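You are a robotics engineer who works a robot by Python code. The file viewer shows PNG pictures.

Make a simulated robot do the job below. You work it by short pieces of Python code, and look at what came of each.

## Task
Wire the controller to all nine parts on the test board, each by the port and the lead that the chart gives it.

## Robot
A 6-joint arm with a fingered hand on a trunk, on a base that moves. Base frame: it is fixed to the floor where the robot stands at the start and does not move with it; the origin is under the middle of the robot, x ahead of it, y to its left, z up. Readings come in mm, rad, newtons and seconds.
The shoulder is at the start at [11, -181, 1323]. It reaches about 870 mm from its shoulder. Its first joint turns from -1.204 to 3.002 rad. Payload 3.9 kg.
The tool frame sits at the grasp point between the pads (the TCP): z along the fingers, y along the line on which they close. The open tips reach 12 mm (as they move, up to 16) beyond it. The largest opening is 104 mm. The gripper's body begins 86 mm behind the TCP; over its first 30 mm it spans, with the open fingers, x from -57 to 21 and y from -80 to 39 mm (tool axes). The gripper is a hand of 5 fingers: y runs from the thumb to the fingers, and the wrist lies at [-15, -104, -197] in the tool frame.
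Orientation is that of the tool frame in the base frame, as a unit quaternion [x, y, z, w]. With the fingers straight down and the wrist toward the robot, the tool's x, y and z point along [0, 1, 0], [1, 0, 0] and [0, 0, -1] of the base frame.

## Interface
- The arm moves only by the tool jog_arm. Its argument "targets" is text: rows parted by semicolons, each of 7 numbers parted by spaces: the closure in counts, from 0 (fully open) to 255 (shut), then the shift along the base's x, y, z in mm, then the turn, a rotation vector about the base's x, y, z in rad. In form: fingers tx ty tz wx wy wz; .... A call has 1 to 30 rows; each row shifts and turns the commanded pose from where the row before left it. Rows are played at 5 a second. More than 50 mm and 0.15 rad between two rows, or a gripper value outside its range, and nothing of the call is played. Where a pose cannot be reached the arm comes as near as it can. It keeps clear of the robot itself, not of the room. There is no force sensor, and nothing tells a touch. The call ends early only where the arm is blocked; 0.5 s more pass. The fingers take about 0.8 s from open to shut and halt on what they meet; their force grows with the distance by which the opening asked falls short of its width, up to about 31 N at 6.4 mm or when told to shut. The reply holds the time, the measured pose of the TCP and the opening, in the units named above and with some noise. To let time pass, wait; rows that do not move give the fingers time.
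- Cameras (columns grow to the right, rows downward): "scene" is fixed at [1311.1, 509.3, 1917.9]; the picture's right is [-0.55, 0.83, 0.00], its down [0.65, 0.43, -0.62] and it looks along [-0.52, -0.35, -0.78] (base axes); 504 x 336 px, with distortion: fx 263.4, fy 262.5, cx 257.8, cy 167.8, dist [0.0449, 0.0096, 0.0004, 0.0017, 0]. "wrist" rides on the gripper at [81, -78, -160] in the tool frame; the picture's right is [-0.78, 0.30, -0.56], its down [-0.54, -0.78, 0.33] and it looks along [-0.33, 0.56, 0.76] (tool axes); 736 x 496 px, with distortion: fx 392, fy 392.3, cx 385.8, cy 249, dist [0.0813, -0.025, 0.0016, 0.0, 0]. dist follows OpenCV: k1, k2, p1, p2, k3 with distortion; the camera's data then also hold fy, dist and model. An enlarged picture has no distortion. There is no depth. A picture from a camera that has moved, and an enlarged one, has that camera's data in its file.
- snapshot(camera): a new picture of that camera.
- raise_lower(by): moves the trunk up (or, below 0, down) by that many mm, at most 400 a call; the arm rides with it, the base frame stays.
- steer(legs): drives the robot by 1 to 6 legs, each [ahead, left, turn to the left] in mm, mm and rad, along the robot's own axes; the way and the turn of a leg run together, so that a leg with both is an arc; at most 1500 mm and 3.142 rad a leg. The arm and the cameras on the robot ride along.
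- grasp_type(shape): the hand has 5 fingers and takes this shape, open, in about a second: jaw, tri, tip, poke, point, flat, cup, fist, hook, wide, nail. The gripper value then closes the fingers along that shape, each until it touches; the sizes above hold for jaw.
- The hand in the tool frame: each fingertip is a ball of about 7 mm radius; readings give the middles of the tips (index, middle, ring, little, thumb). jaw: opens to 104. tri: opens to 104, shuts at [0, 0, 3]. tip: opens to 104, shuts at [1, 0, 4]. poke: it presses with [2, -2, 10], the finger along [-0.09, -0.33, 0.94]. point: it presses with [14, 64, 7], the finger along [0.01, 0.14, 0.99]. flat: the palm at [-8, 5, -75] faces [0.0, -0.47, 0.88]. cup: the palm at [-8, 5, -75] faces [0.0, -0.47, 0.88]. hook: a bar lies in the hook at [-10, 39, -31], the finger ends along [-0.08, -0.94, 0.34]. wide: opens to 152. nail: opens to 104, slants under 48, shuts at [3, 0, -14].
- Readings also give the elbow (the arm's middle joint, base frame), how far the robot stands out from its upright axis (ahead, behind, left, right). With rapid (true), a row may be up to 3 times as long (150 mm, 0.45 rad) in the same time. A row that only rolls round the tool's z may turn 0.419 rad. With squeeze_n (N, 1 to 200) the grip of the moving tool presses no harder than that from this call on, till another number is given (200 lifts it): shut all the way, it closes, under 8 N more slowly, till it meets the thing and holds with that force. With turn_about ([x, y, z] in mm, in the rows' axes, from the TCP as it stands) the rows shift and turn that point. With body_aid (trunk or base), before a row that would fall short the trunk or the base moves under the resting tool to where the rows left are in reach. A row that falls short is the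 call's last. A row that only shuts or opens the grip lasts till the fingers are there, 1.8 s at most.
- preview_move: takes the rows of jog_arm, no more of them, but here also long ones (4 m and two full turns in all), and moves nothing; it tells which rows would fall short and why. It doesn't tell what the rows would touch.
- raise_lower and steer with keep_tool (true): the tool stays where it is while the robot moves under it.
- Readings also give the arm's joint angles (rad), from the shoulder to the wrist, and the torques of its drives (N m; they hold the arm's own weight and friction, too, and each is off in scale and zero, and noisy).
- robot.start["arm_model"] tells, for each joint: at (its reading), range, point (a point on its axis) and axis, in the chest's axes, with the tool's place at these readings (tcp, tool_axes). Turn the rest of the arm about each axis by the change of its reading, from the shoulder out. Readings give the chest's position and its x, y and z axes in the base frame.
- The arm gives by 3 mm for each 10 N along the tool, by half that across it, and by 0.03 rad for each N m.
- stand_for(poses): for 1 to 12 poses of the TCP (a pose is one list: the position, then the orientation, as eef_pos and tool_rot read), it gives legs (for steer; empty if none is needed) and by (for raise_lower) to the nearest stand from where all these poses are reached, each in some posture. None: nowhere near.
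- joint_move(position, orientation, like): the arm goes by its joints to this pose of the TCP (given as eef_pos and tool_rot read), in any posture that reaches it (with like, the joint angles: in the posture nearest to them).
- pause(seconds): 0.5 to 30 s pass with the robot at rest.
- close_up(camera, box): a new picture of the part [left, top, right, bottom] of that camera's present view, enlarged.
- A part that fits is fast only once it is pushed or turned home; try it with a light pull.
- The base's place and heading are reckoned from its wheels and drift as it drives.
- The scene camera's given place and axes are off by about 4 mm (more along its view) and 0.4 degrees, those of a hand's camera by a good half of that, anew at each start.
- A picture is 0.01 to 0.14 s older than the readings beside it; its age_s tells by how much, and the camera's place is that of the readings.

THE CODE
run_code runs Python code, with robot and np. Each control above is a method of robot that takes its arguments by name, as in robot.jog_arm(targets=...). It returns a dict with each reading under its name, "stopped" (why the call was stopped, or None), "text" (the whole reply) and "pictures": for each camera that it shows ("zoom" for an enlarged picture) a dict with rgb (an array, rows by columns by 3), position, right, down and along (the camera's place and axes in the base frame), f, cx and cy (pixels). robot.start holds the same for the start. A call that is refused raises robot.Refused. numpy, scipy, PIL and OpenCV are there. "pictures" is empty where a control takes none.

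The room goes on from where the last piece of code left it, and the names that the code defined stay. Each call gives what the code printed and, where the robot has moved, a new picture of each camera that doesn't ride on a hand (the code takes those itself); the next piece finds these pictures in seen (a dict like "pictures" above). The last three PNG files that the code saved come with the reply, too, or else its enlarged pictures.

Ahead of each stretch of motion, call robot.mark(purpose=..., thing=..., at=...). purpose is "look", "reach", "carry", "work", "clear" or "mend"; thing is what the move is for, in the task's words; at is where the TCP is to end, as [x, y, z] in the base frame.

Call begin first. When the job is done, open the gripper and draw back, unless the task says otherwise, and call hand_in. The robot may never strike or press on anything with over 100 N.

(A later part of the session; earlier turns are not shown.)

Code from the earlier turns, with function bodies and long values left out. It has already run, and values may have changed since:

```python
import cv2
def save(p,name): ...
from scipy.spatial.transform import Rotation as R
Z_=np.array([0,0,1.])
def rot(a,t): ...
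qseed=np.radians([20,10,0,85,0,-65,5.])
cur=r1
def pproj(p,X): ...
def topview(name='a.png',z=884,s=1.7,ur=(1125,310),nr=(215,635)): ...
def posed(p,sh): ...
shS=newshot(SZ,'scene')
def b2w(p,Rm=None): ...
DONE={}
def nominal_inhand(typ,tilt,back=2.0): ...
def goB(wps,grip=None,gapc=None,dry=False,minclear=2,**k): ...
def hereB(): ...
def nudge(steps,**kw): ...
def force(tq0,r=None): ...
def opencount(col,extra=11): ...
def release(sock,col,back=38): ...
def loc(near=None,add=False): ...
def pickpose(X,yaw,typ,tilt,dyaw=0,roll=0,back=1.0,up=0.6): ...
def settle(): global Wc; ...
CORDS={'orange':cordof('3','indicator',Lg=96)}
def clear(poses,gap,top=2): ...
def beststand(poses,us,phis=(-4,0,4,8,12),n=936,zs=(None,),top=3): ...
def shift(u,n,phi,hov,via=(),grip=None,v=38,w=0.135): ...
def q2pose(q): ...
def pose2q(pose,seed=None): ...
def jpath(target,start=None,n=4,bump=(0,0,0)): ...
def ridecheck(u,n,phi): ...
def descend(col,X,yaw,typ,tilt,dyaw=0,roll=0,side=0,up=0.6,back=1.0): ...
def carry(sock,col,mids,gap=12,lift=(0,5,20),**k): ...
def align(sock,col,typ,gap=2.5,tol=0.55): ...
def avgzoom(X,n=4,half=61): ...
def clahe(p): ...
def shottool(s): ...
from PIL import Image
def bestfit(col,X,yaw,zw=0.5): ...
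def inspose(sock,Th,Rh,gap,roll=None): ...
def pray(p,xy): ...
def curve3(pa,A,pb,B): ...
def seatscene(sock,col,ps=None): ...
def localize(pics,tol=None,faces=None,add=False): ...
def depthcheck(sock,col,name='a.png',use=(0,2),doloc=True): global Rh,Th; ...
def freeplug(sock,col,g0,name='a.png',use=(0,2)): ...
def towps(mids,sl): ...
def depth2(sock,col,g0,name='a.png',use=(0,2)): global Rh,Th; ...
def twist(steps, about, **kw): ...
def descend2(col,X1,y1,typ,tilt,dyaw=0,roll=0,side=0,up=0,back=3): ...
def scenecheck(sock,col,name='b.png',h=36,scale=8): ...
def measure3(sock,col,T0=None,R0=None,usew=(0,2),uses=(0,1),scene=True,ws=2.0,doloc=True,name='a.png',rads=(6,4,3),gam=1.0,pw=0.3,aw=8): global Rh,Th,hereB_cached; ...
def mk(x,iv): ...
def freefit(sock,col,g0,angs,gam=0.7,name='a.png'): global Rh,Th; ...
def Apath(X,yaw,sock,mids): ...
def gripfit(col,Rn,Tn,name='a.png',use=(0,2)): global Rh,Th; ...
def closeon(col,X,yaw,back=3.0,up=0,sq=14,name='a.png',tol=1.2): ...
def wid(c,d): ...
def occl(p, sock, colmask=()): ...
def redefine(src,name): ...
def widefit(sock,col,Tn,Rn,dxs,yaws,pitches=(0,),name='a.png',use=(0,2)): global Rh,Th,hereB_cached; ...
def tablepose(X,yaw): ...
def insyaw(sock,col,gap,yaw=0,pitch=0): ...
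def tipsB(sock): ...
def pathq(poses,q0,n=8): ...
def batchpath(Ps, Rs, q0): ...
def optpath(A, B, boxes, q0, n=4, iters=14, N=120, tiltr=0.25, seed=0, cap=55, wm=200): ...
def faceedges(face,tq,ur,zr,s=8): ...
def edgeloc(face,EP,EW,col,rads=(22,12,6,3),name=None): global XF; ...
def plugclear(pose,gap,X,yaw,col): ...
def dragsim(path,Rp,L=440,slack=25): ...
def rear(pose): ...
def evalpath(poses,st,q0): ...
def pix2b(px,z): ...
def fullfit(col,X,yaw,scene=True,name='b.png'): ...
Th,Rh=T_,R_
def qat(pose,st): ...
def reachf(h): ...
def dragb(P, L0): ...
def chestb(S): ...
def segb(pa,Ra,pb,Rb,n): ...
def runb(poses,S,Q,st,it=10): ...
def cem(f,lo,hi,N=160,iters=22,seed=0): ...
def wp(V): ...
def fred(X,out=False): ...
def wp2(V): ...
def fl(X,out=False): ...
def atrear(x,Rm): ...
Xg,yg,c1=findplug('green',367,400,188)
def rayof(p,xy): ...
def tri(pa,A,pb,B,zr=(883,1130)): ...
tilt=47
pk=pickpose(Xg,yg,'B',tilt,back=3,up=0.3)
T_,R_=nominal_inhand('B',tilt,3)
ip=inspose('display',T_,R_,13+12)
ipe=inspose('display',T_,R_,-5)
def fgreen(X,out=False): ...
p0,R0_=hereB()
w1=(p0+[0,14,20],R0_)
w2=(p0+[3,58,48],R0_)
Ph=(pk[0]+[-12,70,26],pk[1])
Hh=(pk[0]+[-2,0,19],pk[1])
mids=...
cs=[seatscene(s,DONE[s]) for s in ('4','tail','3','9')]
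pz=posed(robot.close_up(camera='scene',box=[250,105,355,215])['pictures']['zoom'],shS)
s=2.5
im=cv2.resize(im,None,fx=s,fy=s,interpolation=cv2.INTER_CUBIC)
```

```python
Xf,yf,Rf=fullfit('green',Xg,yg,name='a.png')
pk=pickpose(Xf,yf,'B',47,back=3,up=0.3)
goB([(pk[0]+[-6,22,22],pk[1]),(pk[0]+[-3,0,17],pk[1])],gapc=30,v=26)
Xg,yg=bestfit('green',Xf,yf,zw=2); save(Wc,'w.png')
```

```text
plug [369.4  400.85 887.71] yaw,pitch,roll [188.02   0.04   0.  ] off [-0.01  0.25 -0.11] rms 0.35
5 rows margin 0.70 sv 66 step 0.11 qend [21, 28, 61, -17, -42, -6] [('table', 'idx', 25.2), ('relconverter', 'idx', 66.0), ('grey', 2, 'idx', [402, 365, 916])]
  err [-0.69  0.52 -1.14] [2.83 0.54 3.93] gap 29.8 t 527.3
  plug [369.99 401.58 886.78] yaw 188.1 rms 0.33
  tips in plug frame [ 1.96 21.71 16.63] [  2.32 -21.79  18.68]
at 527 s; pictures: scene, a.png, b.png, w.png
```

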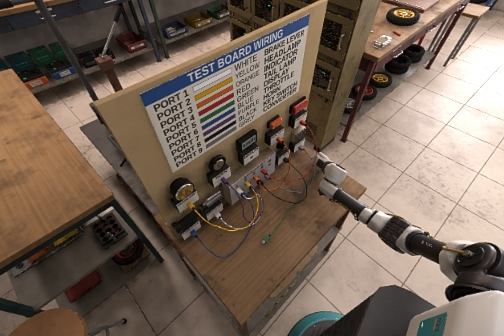

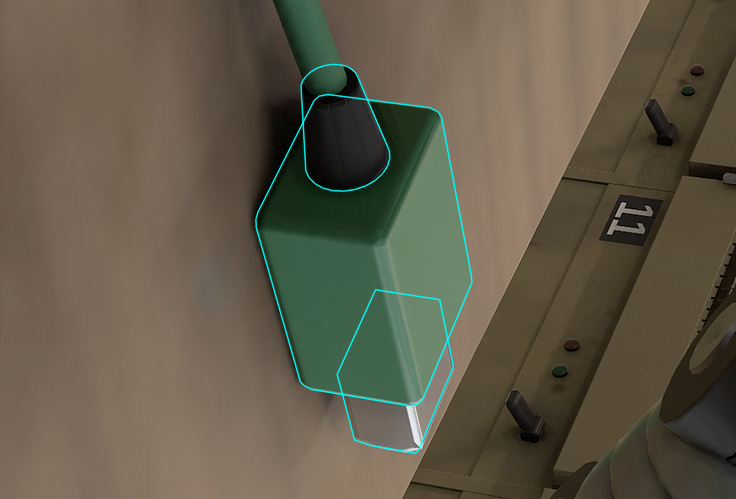

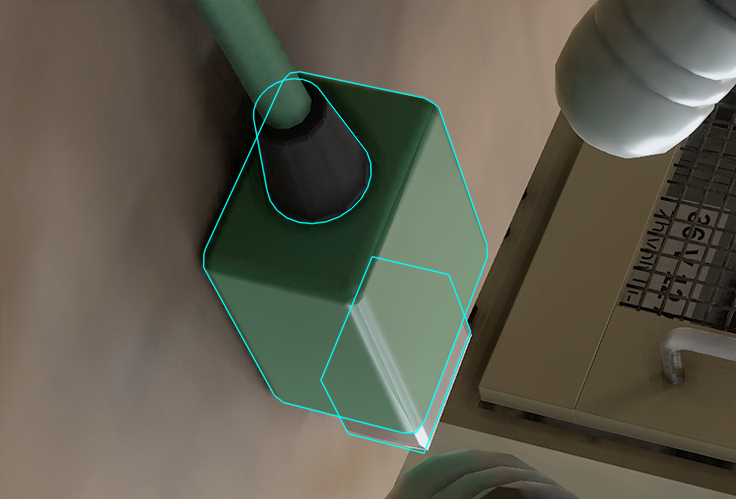

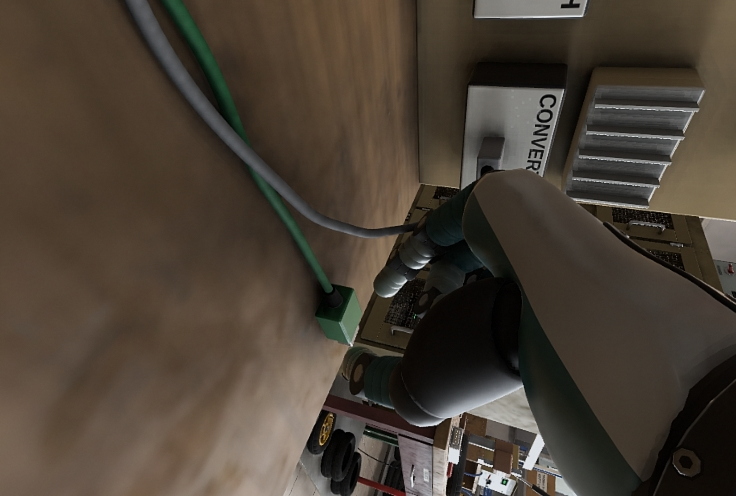

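```python
pk=pickpose(Xg,yg,'B',47,back=3.8,up=0.3)
goB([(pk[0]+[-2,0,8],pk[1]),pk],v=10,gapc=30)
Xg,yg=bestfit('green',Xg,yg,zw=2); save(Wc,'w.png')
```

```text
4 rows margin 0.68 sv 61 step 0.02 qend [21, 27, 59, -20, -39, -4] [('table', 'idx', 7.2), ('relconverter', 'idx', 66.9), ('grey', -8, 'idx', [406, 375, 910])]
  err [-0.53  0.35  0.36] [-3.22 -5.46 -7.94] gap 30.0 t 528.6
  plug [369.44 401.72 887.11] yaw 188.0 rms 0.26
  tips in plug frame [-3.03 21.89  0.01] [ -2.99 -21.62   1.76]
at 529 s; pictures: scene, b.png, w.png
```

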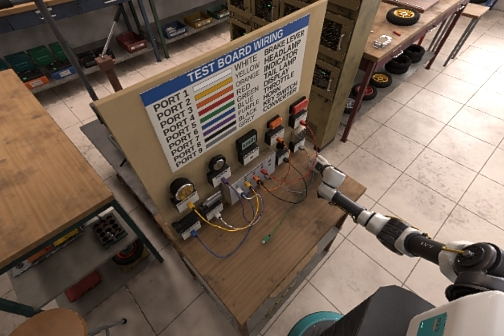

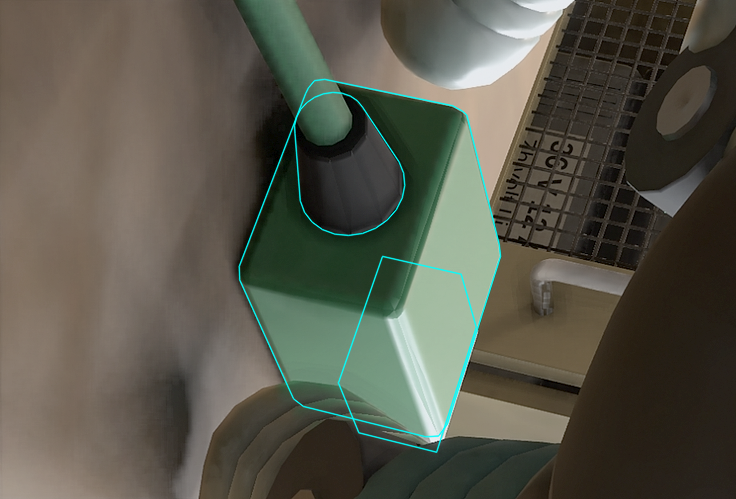

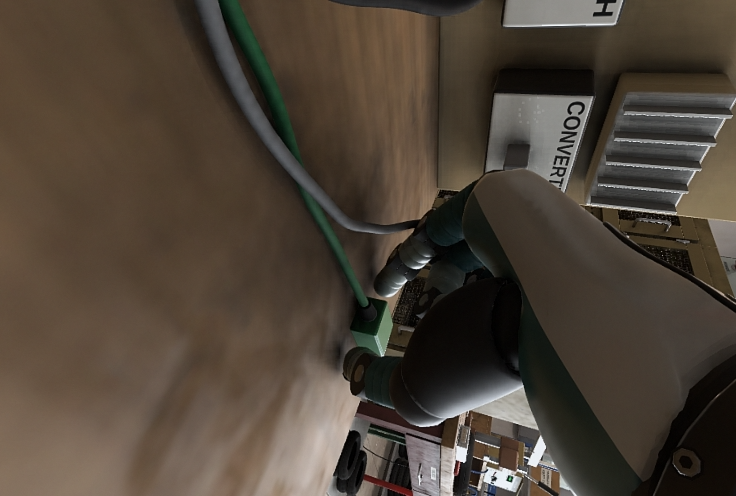

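```python
closeon('green',Xg,yg,back=3,up=0.3,sq=14,name='a.png'); Tg_=Th.copy()
p0,R0_=hereB()
wps=[(p0+[-2,8,6],R0_),(np.array([358,470,p0[2]+8]),rot(Z_,np.radians(-6))@R0_),(np.array([360,556,p0[2]+12]),rot(Z_,np.radians(-16))@R0_)]
robot.mark(purpose='carry',thing='green lead to display',at=b2w(inspose('display',Th,Rh,0)[0]).tolist())
goB(wps,gapc=16,v=28)
topview('t.png'); gripfit('green',Rh,Th,name='b.png')
```

```text
[1.0, 14.0, 3.7] [0.1, -15.0, 2.7] 13.5
  in hand [-1.21  0.41  6.58] dev deg [-0.77  0.   -1.89] rms 0.28 score 0.79 tips [-3.98 13.48  0.62] [ -3.3  -15.53   1.42]
8 rows margin 0.63 sv 61 step 0.09 qend [-7, 36, 91, -20, -64, 20] [('table', 'idx', 10.7), ('relconverter', 'idx', 77.2), ('grey', -4, 'idx', [406, 375, 910])]
  err [ 0.14 -2.5  -1.21] [ 4.37 -0.9   5.01] gap 13.9 t 532.4
  in hand [-1.01  0.22  6.91] dev deg [-0.82  0.17  2.32] rms 0.30 score 0.80 tips [-3.55 13.5   1.16] [ -4.03 -15.23   1.57]
at 532 s; pictures: scene, a.png, t.png, b.png
```

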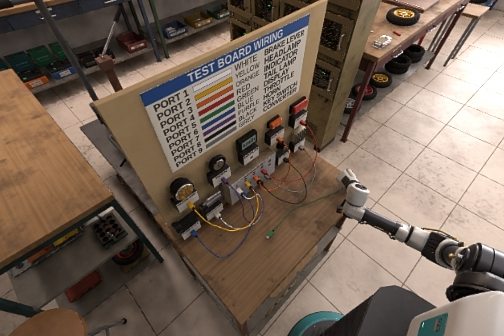

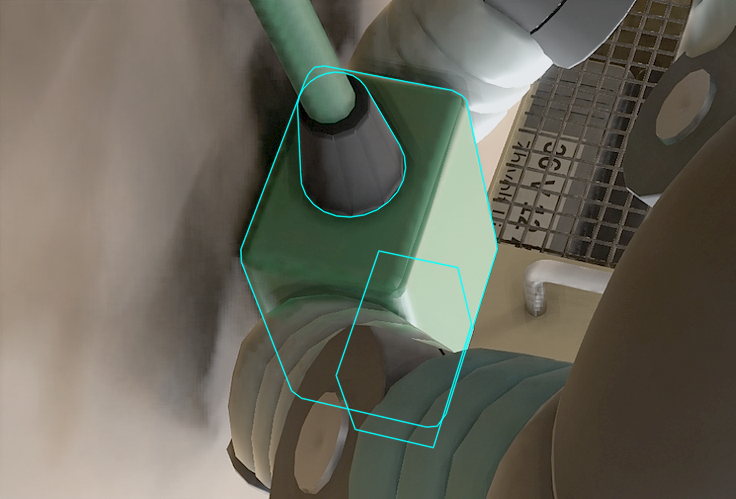

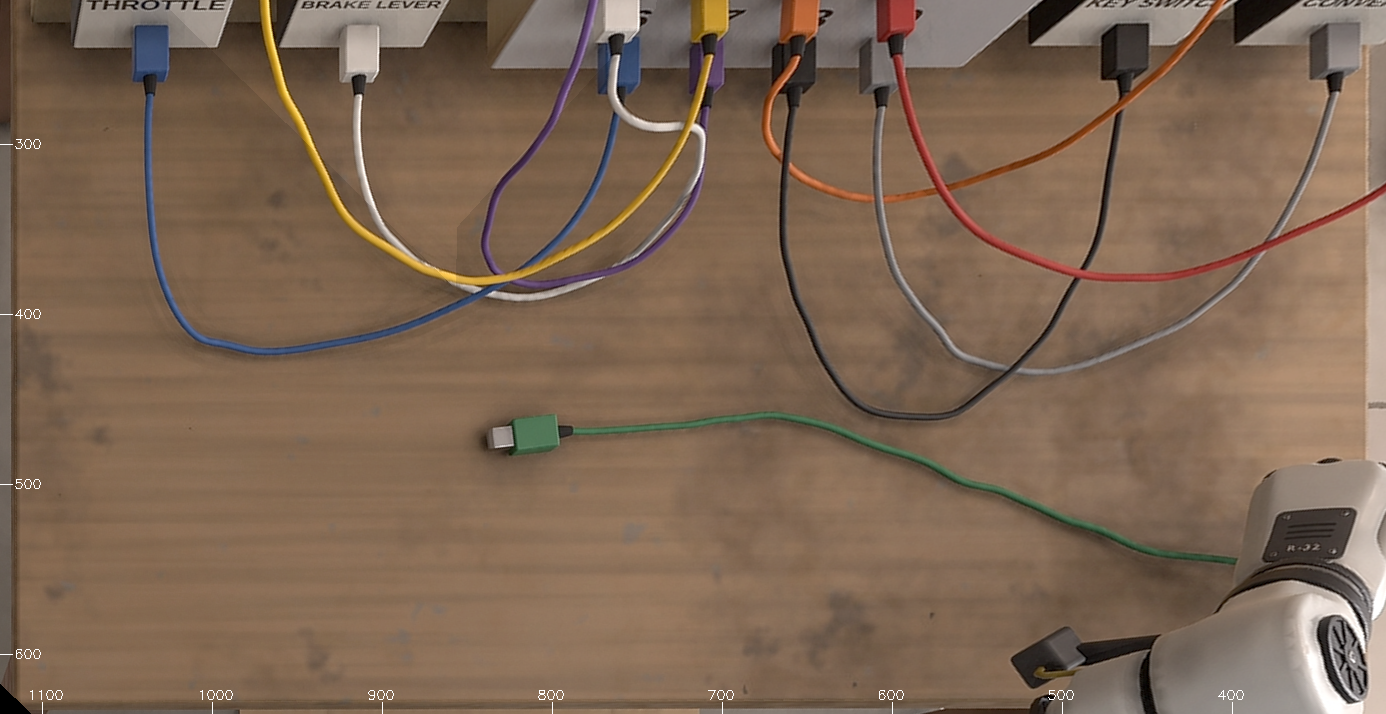

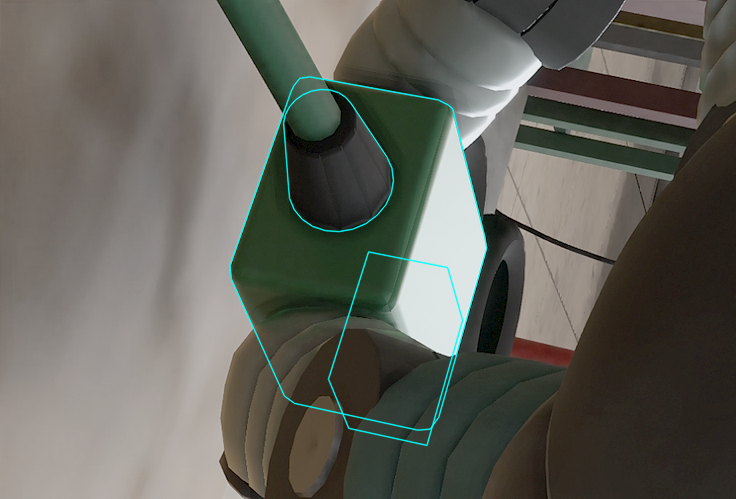

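```python
p0,R0_=hereB(); ip=inspose('display',Th,Rh,13+13); B_=(ip[0]+[0,25,3],ip[1])
mids=optpath((p0,R0_),B_,[((420,480),(520,570),(1010,1080),(0,0.5)),((600,690),(450,520),(1110,1150),(0.3,1))],np.array(cur['joint angles']))
wps=mids+[ip]; goB(wps,gapc=16,v=32,w=0.125,dry=True)
Image.new('RGB',(4,4)).save('z.png')
```

```text
margin 0.37 sv 61 travel 1.9 [[464.44, 522.25, 1010.55, 0.11, 0.0, 0.0], [602.12, 450.33, 1110.0, 0.56, -0.0, -0.0]]
20 rows margin 0.36 sv 60 step 0.15 qend [46, 18, 84, 49, -80, -88] [('table', 'idx', 22.9), ('display', 'idx', 35.9)]
every row is in reach
at 532 s; pictures: scene
```

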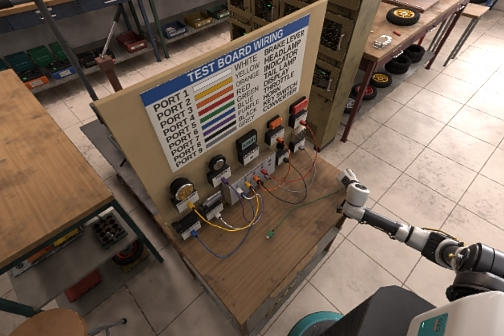

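```python
mids[0]=(mids[0][0]+[-10,14,10],mids[0][1]); mids[1]=(mids[1][0]+[12,18,6],mids[1][1]); wps=mids+[ip]
goB(wps,gapc=16,v=32,w=0.125)
e,a=measure3('display','green'); topview('t.png'); save(Wc,'w.png'); print(cur['fingertips'][0],cur['fingertips'][4])
```

```text
20 rows margin 0.28 sv 54 step 0.16 qend [46, 18, 84, 49, -80, -88] [('table', 'idx', 23.6), ('display', 'idx', 35.9)]
  err [1.51 2.49 0.56] [ 2.75 -3.99 -6.81] gap 13.1 t 537.6
  loc n 27 med 0.20 max 1.9 shift [-0.03 -1.25  0.03] d [-1.66  0.08 -0.22] [-0.93  0.33 -0.23] []
  in hand [-1.27  0.36  7.33] axis [-0.71  0.02  0.71] score 1.02 [(0.44, 109), (0.5, 30)] tips [-3.96 13.33  1.67] [ -4.47 -15.4    1.51]
  tip-hole (u,n,z) [ 1.56 13.83  1.3 ] angles about (u,n,z) deg [-1.94  1.02 -0.28]
[1.0, 13.7, 3.7] [0.1, -15.0, 2.7]
at 538 s; pictures: scene, a.png, t.png, w.png
```

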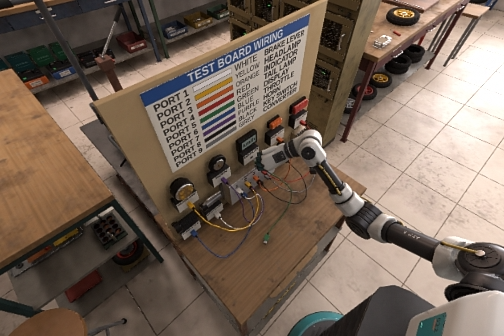

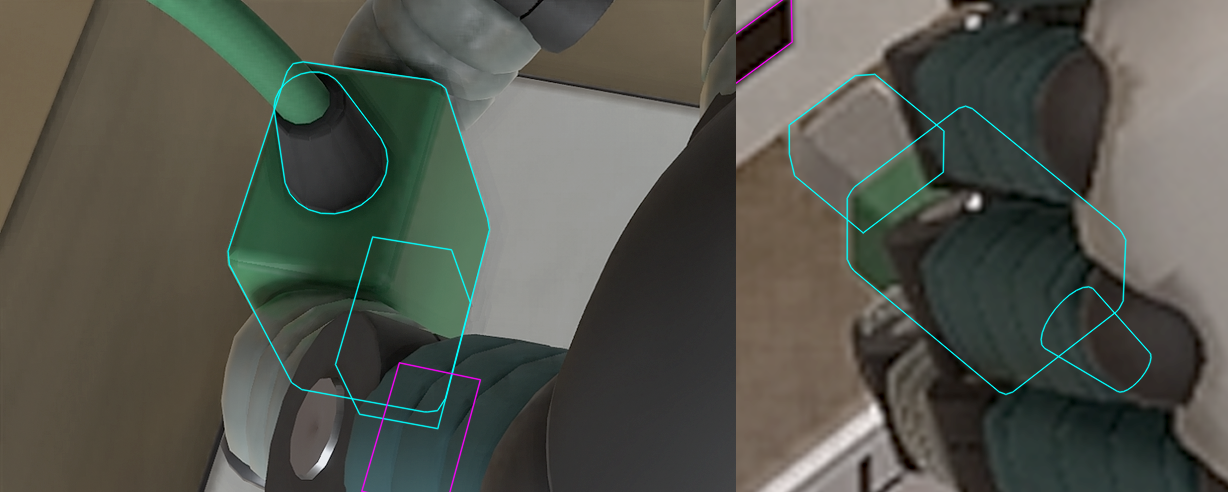

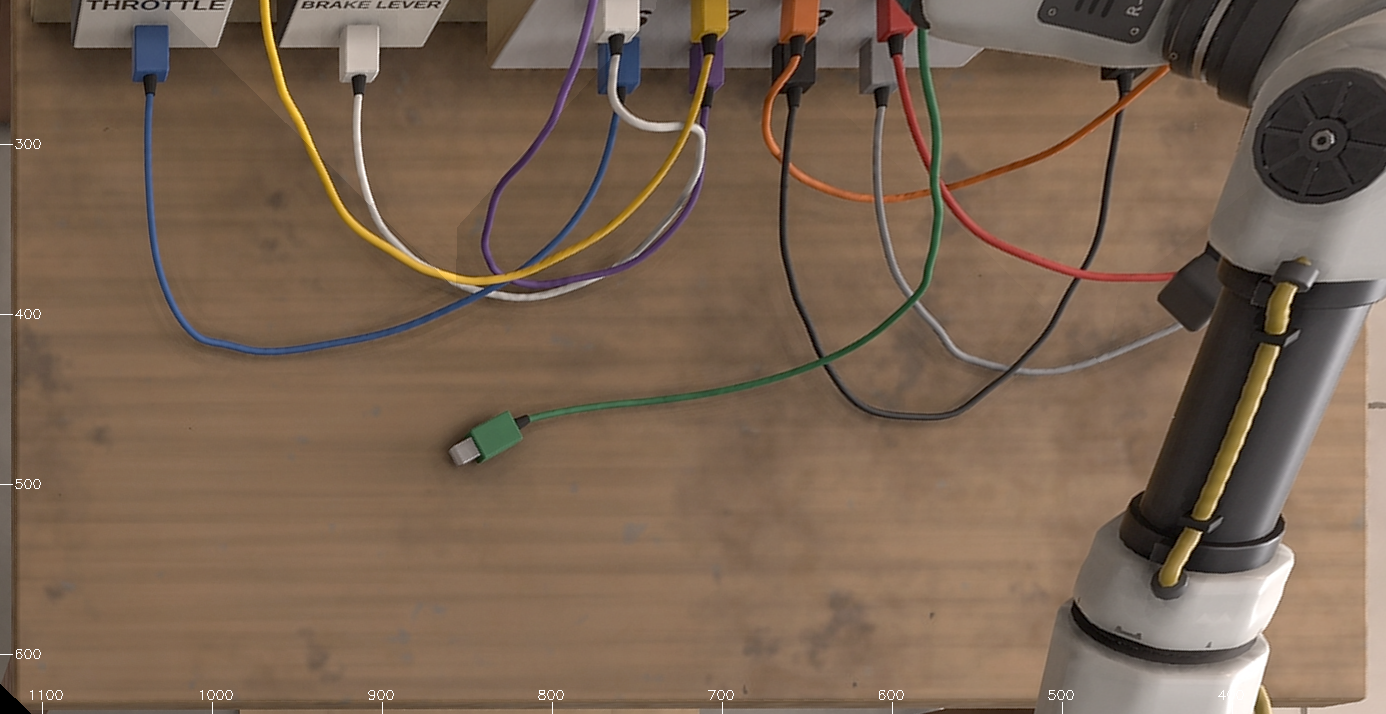

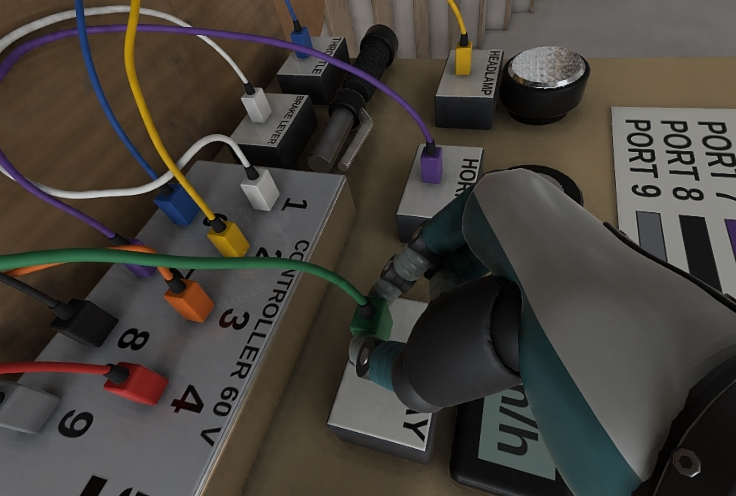

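```python
robot.mark(purpose='work',thing='green lead into display',at=b2w(inspose('display',Th,Rh,0)[0]).tolist())
goB([insyaw('display','green',2.5,0)],gapc=16,v=7,w=0.04)
e,a=measure3('display','green'); print(cur['fingertips'][0],cur['fingertips'][4])
```

```text
4 rows margin 0.60 sv 93 step 0.03 qend [48, 18, 80, 50, -81, -88] [('display', 'idx', 25.8), ('display^', 'lit', 28.3)]
  err [-1.03 -0.51  0.51] [-6.46  4.73  2.92] gap 13.1 t 538.8
  loc n 29 med 0.17 max 3.5 shift [ 1.75 -0.5   0.33] d [ 0.06 -0.36  0.14] [-0.78  0.66 -0.29] []
  in hand [-2.07  1.18  8.96] axis [-0.72 -0.    0.7 ] score 0.98 [(0.42, 109), (0.68, 31)] tips [-5.87 12.42  2.27] [ -5.91 -16.31   2.14]
  tip-hole (u,n,z) [ 1.16 -0.26  0.71] angles about (u,n,z) deg [-0.98  0.24 -0.77]
[1.0, 13.7, 3.7] [0.1, -15.0, 2.7]
at 539 s; pictures: scene, a.png
```

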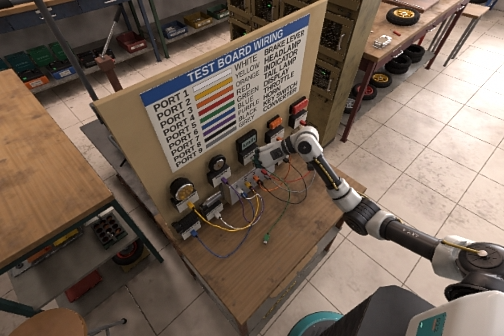

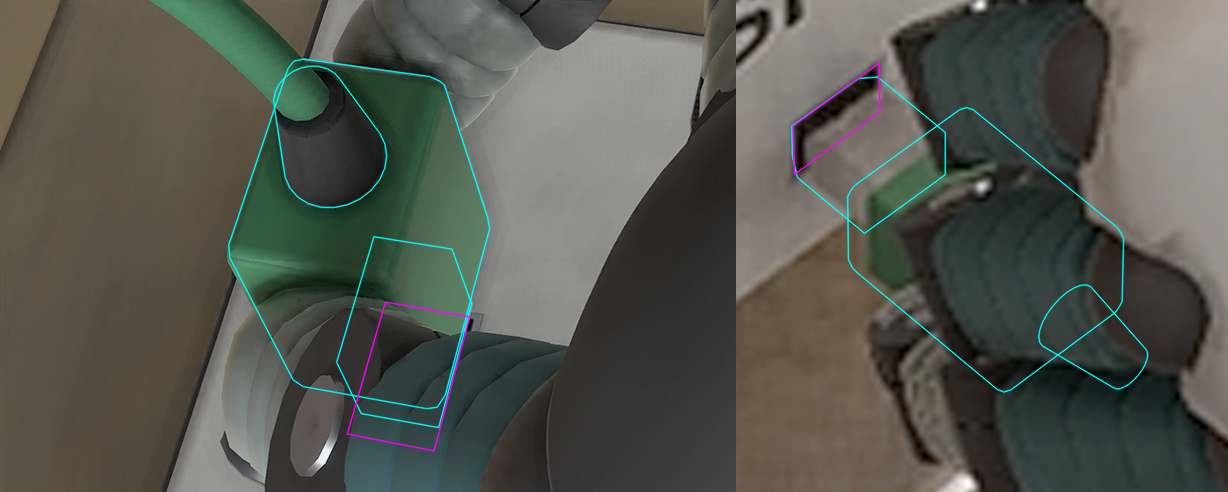

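```python
Tg_=np.array([-1.05,0.25,6.85]); Th=Tg_.copy()
e,a=measure3('display','green',scene=False,Tref=Tg_)
scenecheck('display','green')
```

```text
loc n 30 med 0.24 max 3.6 shift [ 0.03  0.04 -0.  ] d [ 0.08 -0.3   0.14] [-0.85  0.75 -0.37] []
  in hand [-1.1   0.09  6.94] axis [-0.71  0.01  0.71] score 0.67 [(0.47, 108)] tips [-3.67 13.58  1.53] [ -3.95 -15.15   1.35]
  tip-hole (u,n,z) [0.28 1.9  1.09] angles about (u,n,z) deg [-0.29  0.34 -0.31]
at 539 s; pictures: a.png, b.png
```

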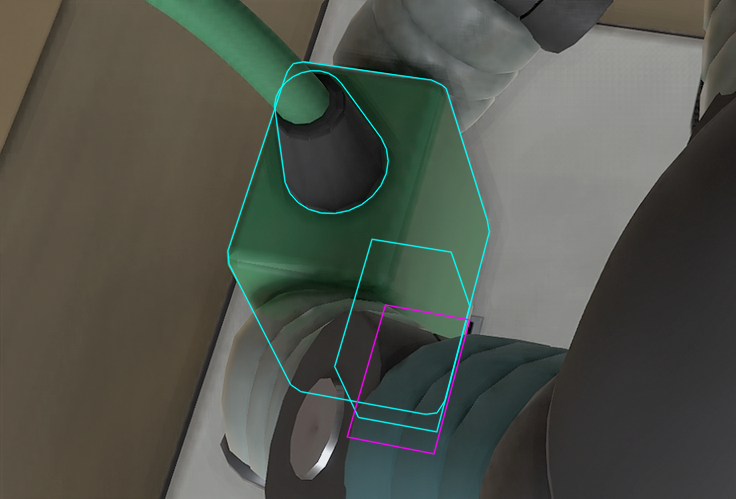

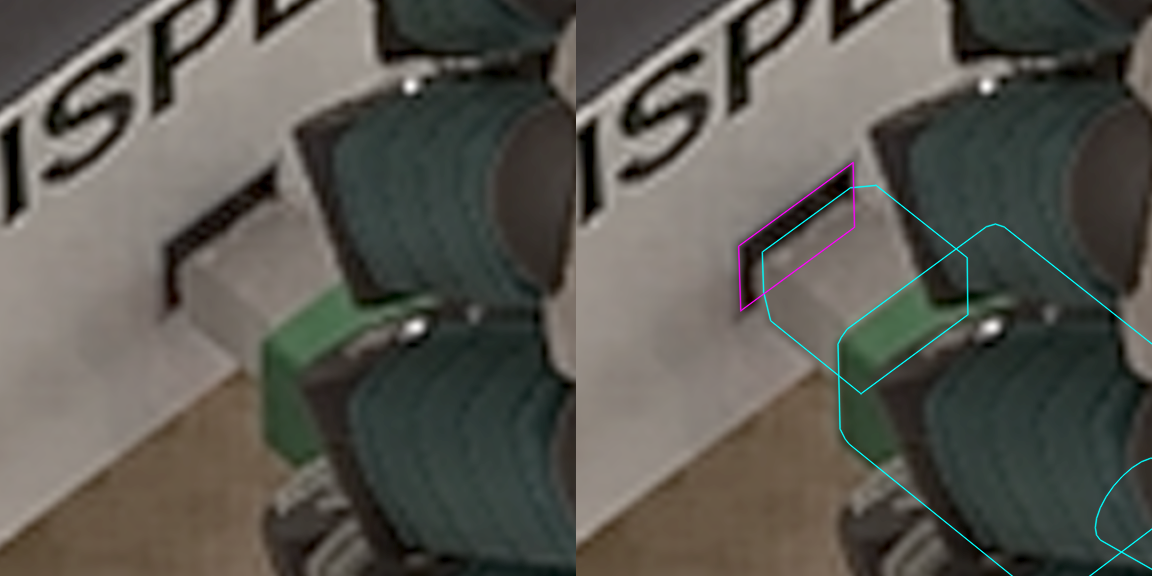

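```python
tq0=np.array(cur['joint torques'])
nudge([(-0.25,-0.6,-0.95),(0,-1.3,0),(0,-1.2,0)])
e,a=measure3('display','green',scene=False,Tref=Tg_); tipsB('display'); scenecheck('display','green')
```

```text
loc n 31 med 0.27 max 2.6 shift [-0.9   0.61 -0.98] d [-0.75  0.29 -0.84] [-0.35 -0.78  0.58] []
  in hand [-1.11  0.08  6.94] axis [-0.7   0.    0.71] score 0.60 [(0.55, 109)] tips [-3.79 13.56  1.53] [ -3.87 -15.17   1.3 ]
  tip-hole (u,n,z) [ 0.19 -0.96 -1.17] angles about (u,n,z) deg [ 0.1   0.43 -0.7 ]
  tips rel. hole [array([14.1, 28.7,  0.3]), array([-14.6,  29.1,   0.3])] TCP [ 0.3 30.7  3. ] F [0.08 0.36 0.33]
at 540 s; pictures: scene, a.png, b.png
```

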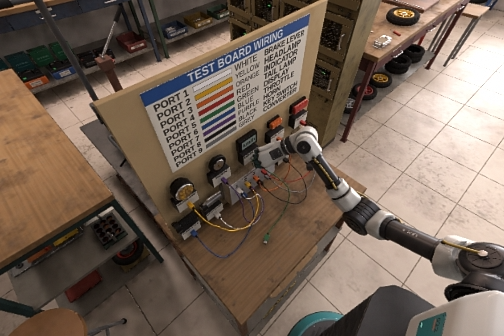

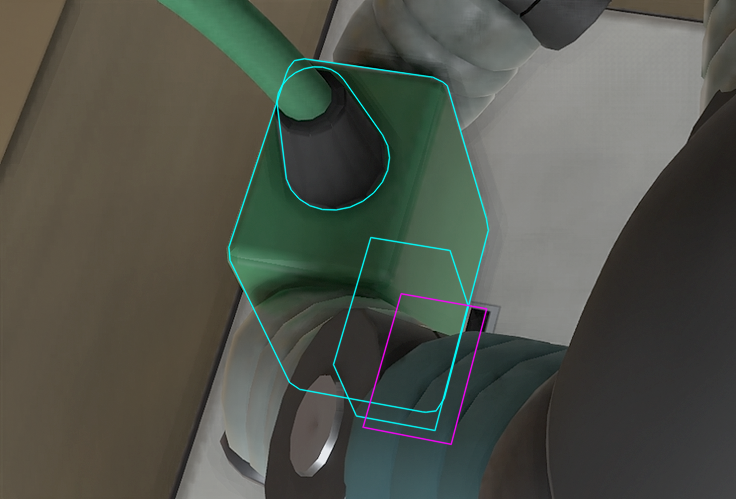

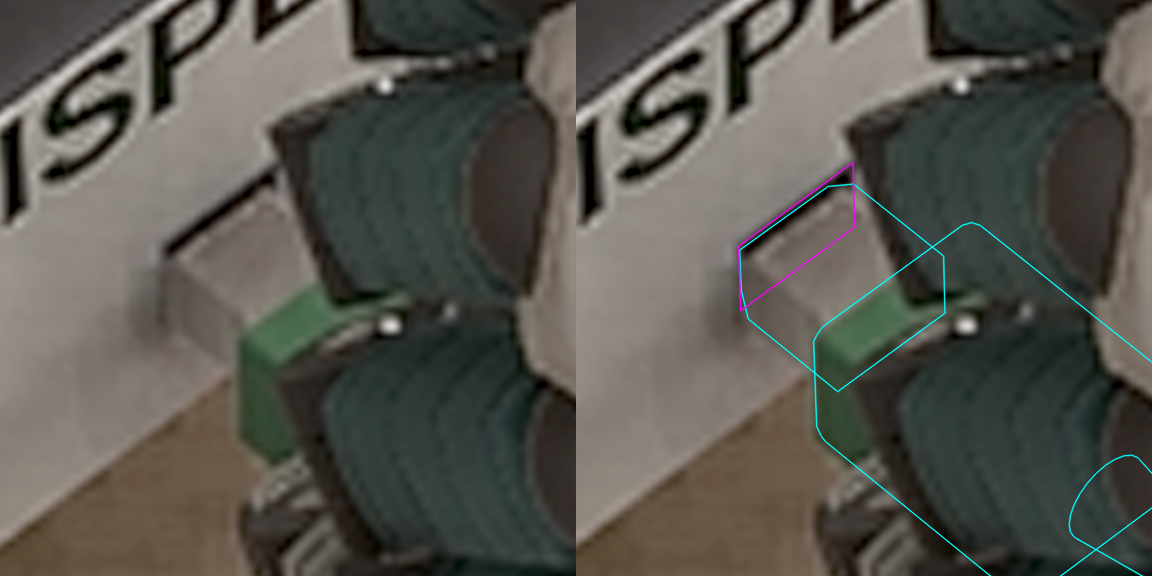

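```python
nudge([(-0.1,-0.4,0.8),(0,-1.5,0),(0,-1.5,0),(0,-1.6,-0.05)])
g=depth2('display','green',9); tipsB('display'); print(cur['fingertips'][0],cur['fingertips'][4]); scenecheck('display','green')
```

```text
loc n 30 med 0.24 max 15.0 shift [ 0.67 -1.08  1.15] d [-0.06 -0.72  0.32] [0.48 0.74 0.71] []
  gap 9.34 off [-0.05 -0.12] lean deg [-2.58 -1.66 -2.42] rms 0.40 score 0.83 tips [-2.9  12.82  1.77] [ -3.62 -14.92   1.74] F [-1.43 -3.09  1.47]
  tips rel. hole [array([13.8, 24.7,  0.9]), array([-13.9,  26.6,   0. ])] TCP [-0.  27.9  3.2] F [-1.43 -3.09  1.47]
[0.0, 13.7, 4.2] [0.8, -14.0, 2.8]
at 541 s; pictures: scene, a.png, b.png
```

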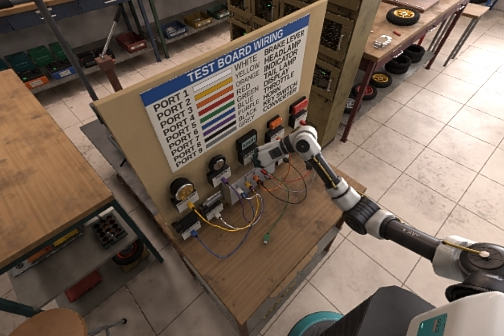

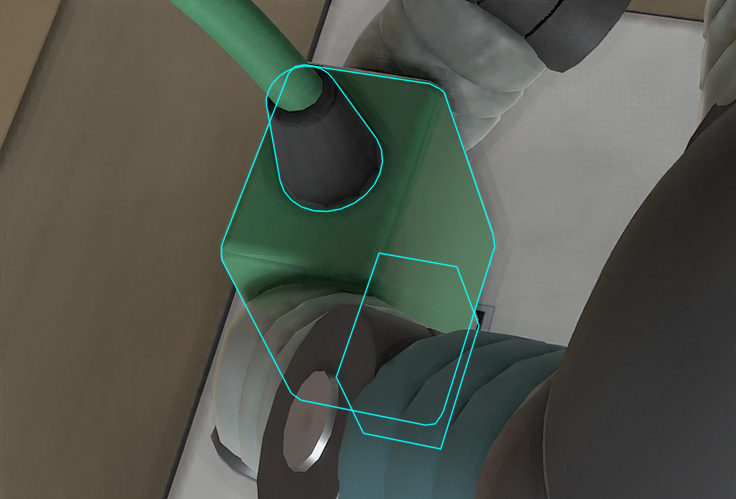

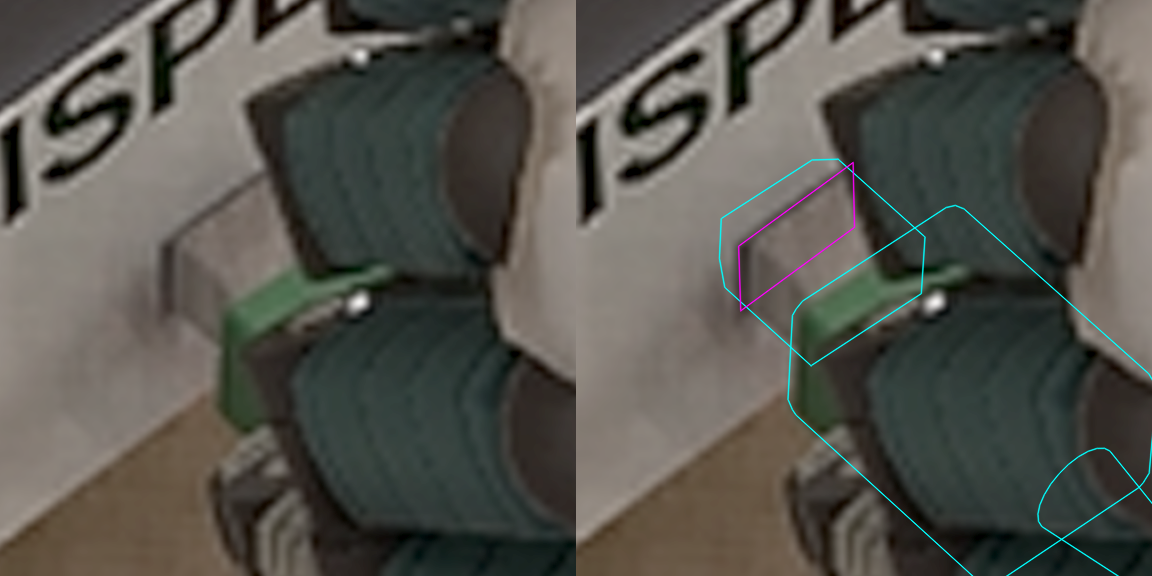

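```python
nudge([(-0.5,-2,0.4),(-0.2,-2,0.1),(-0.1,-2,0)])
g=depth2('display','green',6); tipsB('display'); print(cur['fingertips'][0],cur['fingertips'][4]); scenecheck('display','green')
```

```text
loc n 34 med 0.25 max 10.0 shift [-1.18 -0.06  0.02] d [-1.14 -0.72  0.33] [-3.32  1.44  0.29] []
  gap 4.88 off [-0.02 -0.24] lean deg [-1.06  1.27 -0.57] rms 0.42 score 0.77 tips [-3.98 12.38  1.04] [ -3.64 -15.07   2.18] F [ 0.25 -6.49 -0.44]
  tips rel. hole [array([12.6, 21.7,  0.1]), array([-14.8,  21.7,   1.9])] TCP [-0.9 23.   5.1] F [ 0.25 -6.49 -0.44]
[3.2, 13.3, 4.7] [0.8, -14.0, 2.8]
at 542 s; pictures: scene, a.png, b.png
```

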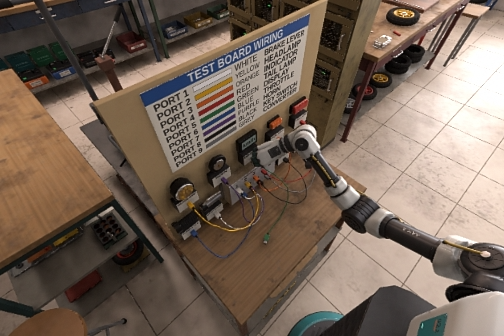

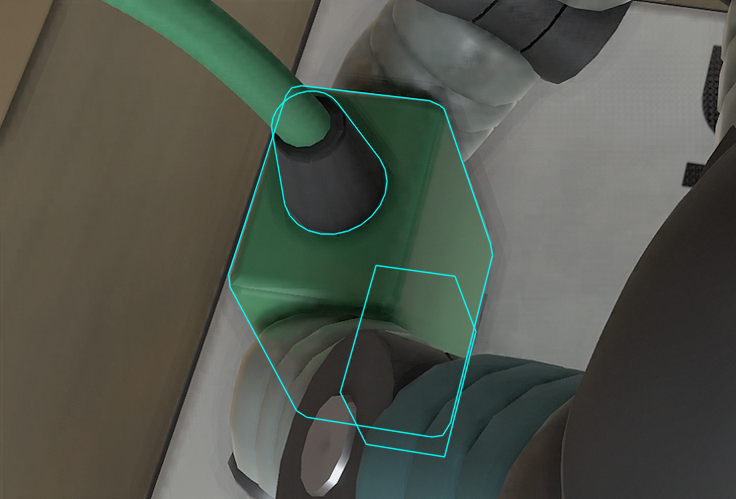

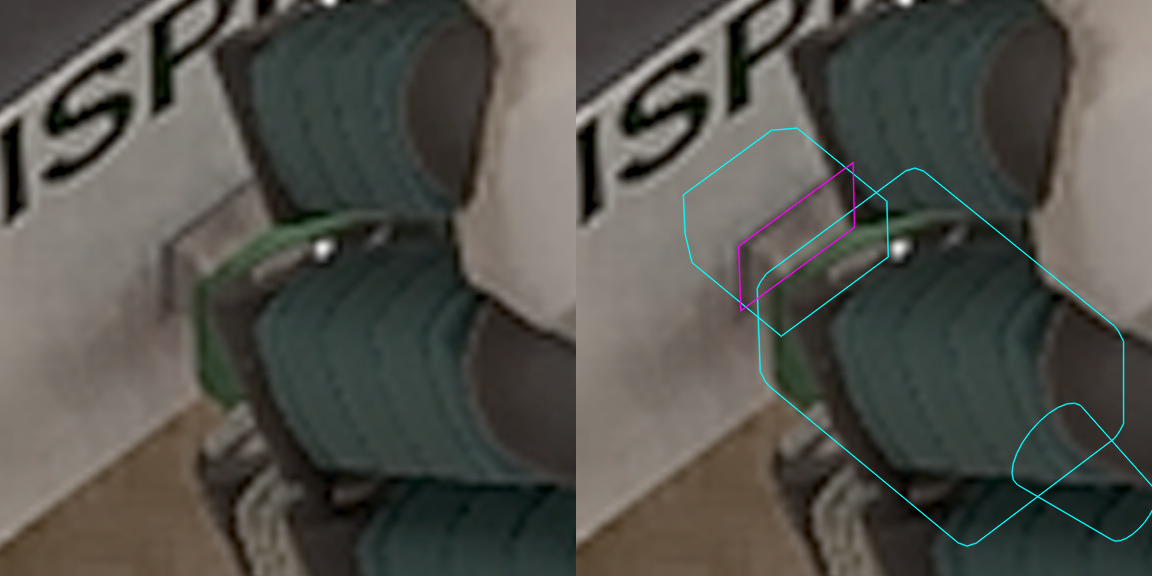

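```python
nudge([(0,-1.75,-0.05)]*4)
g=depth2('display','green',3); tipsB('display'); print(cur['fingertips'][0],cur['fingertips'][4]); scenecheck('display','green')
```

```text
loc n 33 med 0.16 max 1.2 shift [-0.32  0.99  0.21] d [-1.36  0.25  0.56] [-0.32  1.17  0.81] []
  gap 1.06 off [ 0.02 -0.08] lean deg [-1.23 -0.28 -0.64] rms 0.34 score 0.82 tips [-1.97 13.12  0.55] [ -2.41 -14.17   1.85] F [ 1.2  -9.68 -0.32]
  tips rel. hole [array([13.3, 15.9,  0.2]), array([-14. ,  16.7,   1.3])] TCP [-0.2 17.1  5.1] F [ 1.2  -9.68 -0.32]
[3.2, 13.3, 4.7] [1.7, -13.9, 2.5]
at 544 s; pictures: scene, a.png, b.png
```

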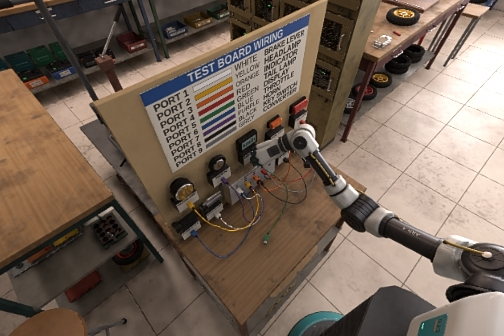

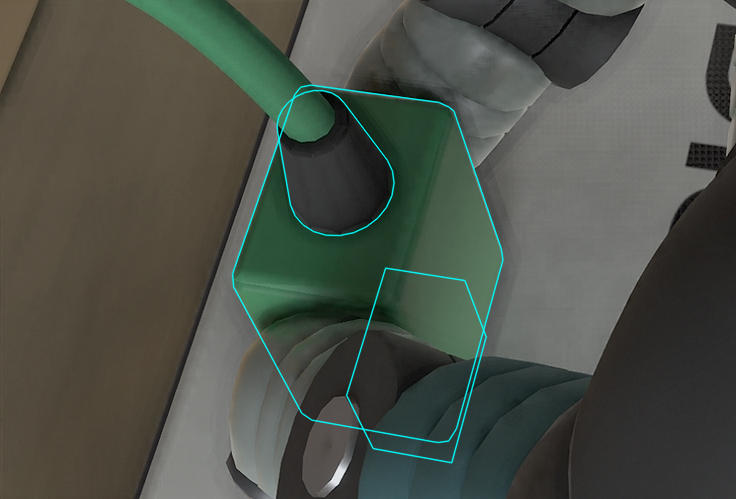

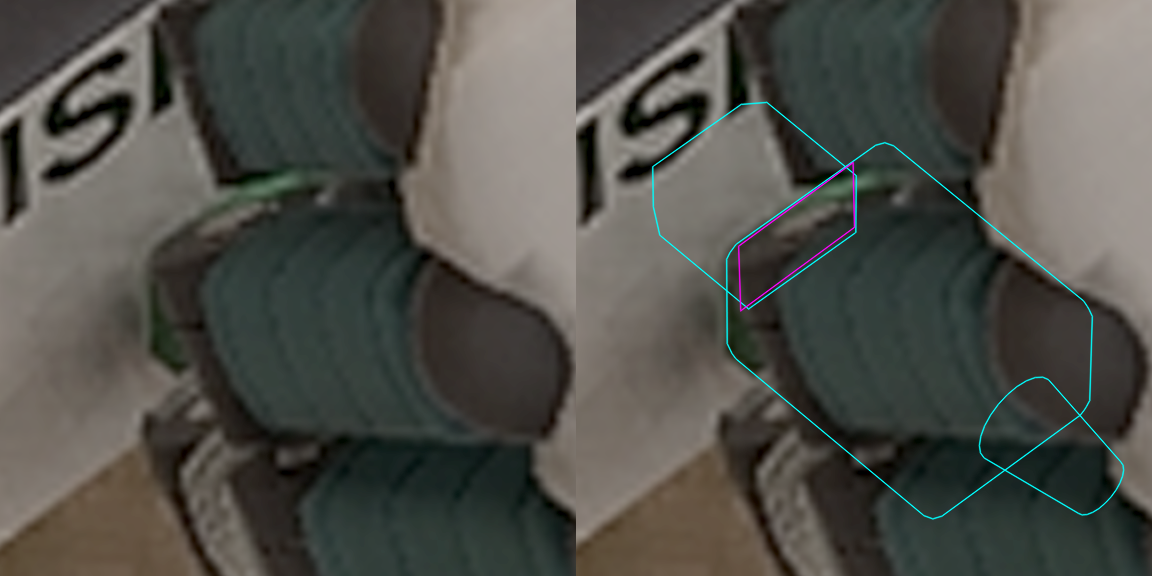

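```python
nudge([(0,-2,0.0),(0,-2,-0.05)])
g=depth2('display','green',0); tipsB('display'); print(cur['fingertips'][0],cur['fingertips'][4]); scenecheck('display','green')
```

```text
loc n 34 med 0.24 max 1.1 shift [0.87 0.16 0.05] d [-0.47  0.38  0.61] [-0.38  1.06 -0.58] []
  gap 0.19 off [0.07 0.03] lean deg [ 0.1  -0.35  0.21] rms 0.33 score 0.83 tips [-2.1  12.63  1.38] [ -2.37 -14.22   2.01] F [  0.59 -12.01   0.87]
  tips rel. hole [array([12.6, 15.3,  1.5]), array([-14.2,  15.5,   2. ])] TCP [-0.5 15.9  5.7] F [  0.59 -12.01   0.87]
[3.1, 12.9, 3.8] [1.7, -13.9, 2.5]
at 544 s; pictures: scene, a.png, b.png
```

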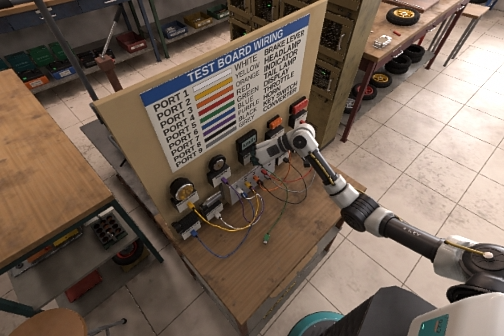

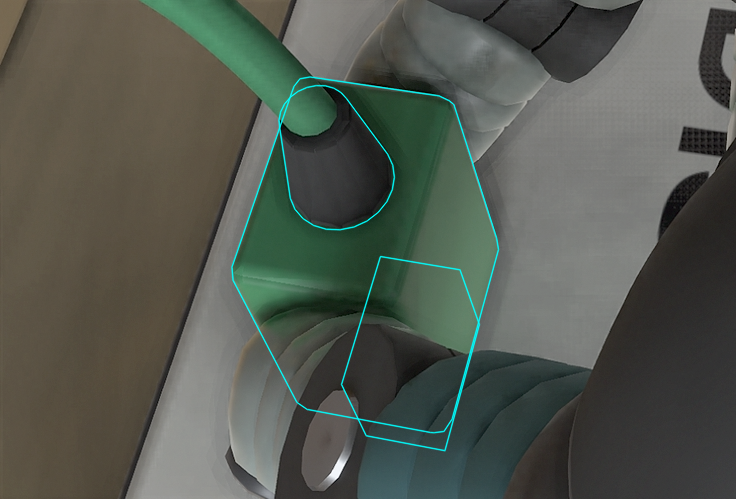

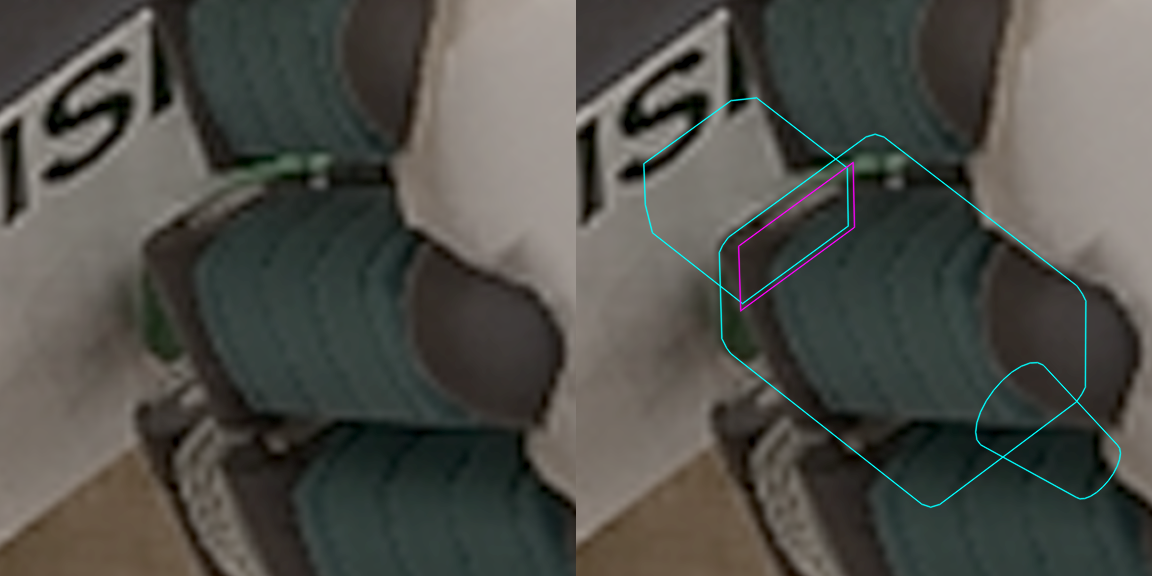

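```python
nudge([(0,-1.5,0)]); g=depth2('display','green',0)
nudge([(0,4.2,0.1),(0,4.2,0.1)]); print(force(tq0)[0])
p0,R0_=release('display','green')
topview('t.png'); save(Wc,'w.png')
```

```text
loc n 34 med 0.22 max 1.5 shift [-0.07 -0.09  0.04] d [-0.51  0.27  0.65] [-0.12  0.99 -0.43] []
  gap 0.17 off [0.07 0.03] lean deg [ 0.14 -0.38  0.19] rms 0.32 score 0.83 tips [-1.62 12.62  1.4 ] [ -1.85 -14.24   2.05] F [  0.84 -15.39  -0.25]
[-0.01 -3.72 -0.06]
at 547 s; pictures: scene, a.png, t.png, w.png
```

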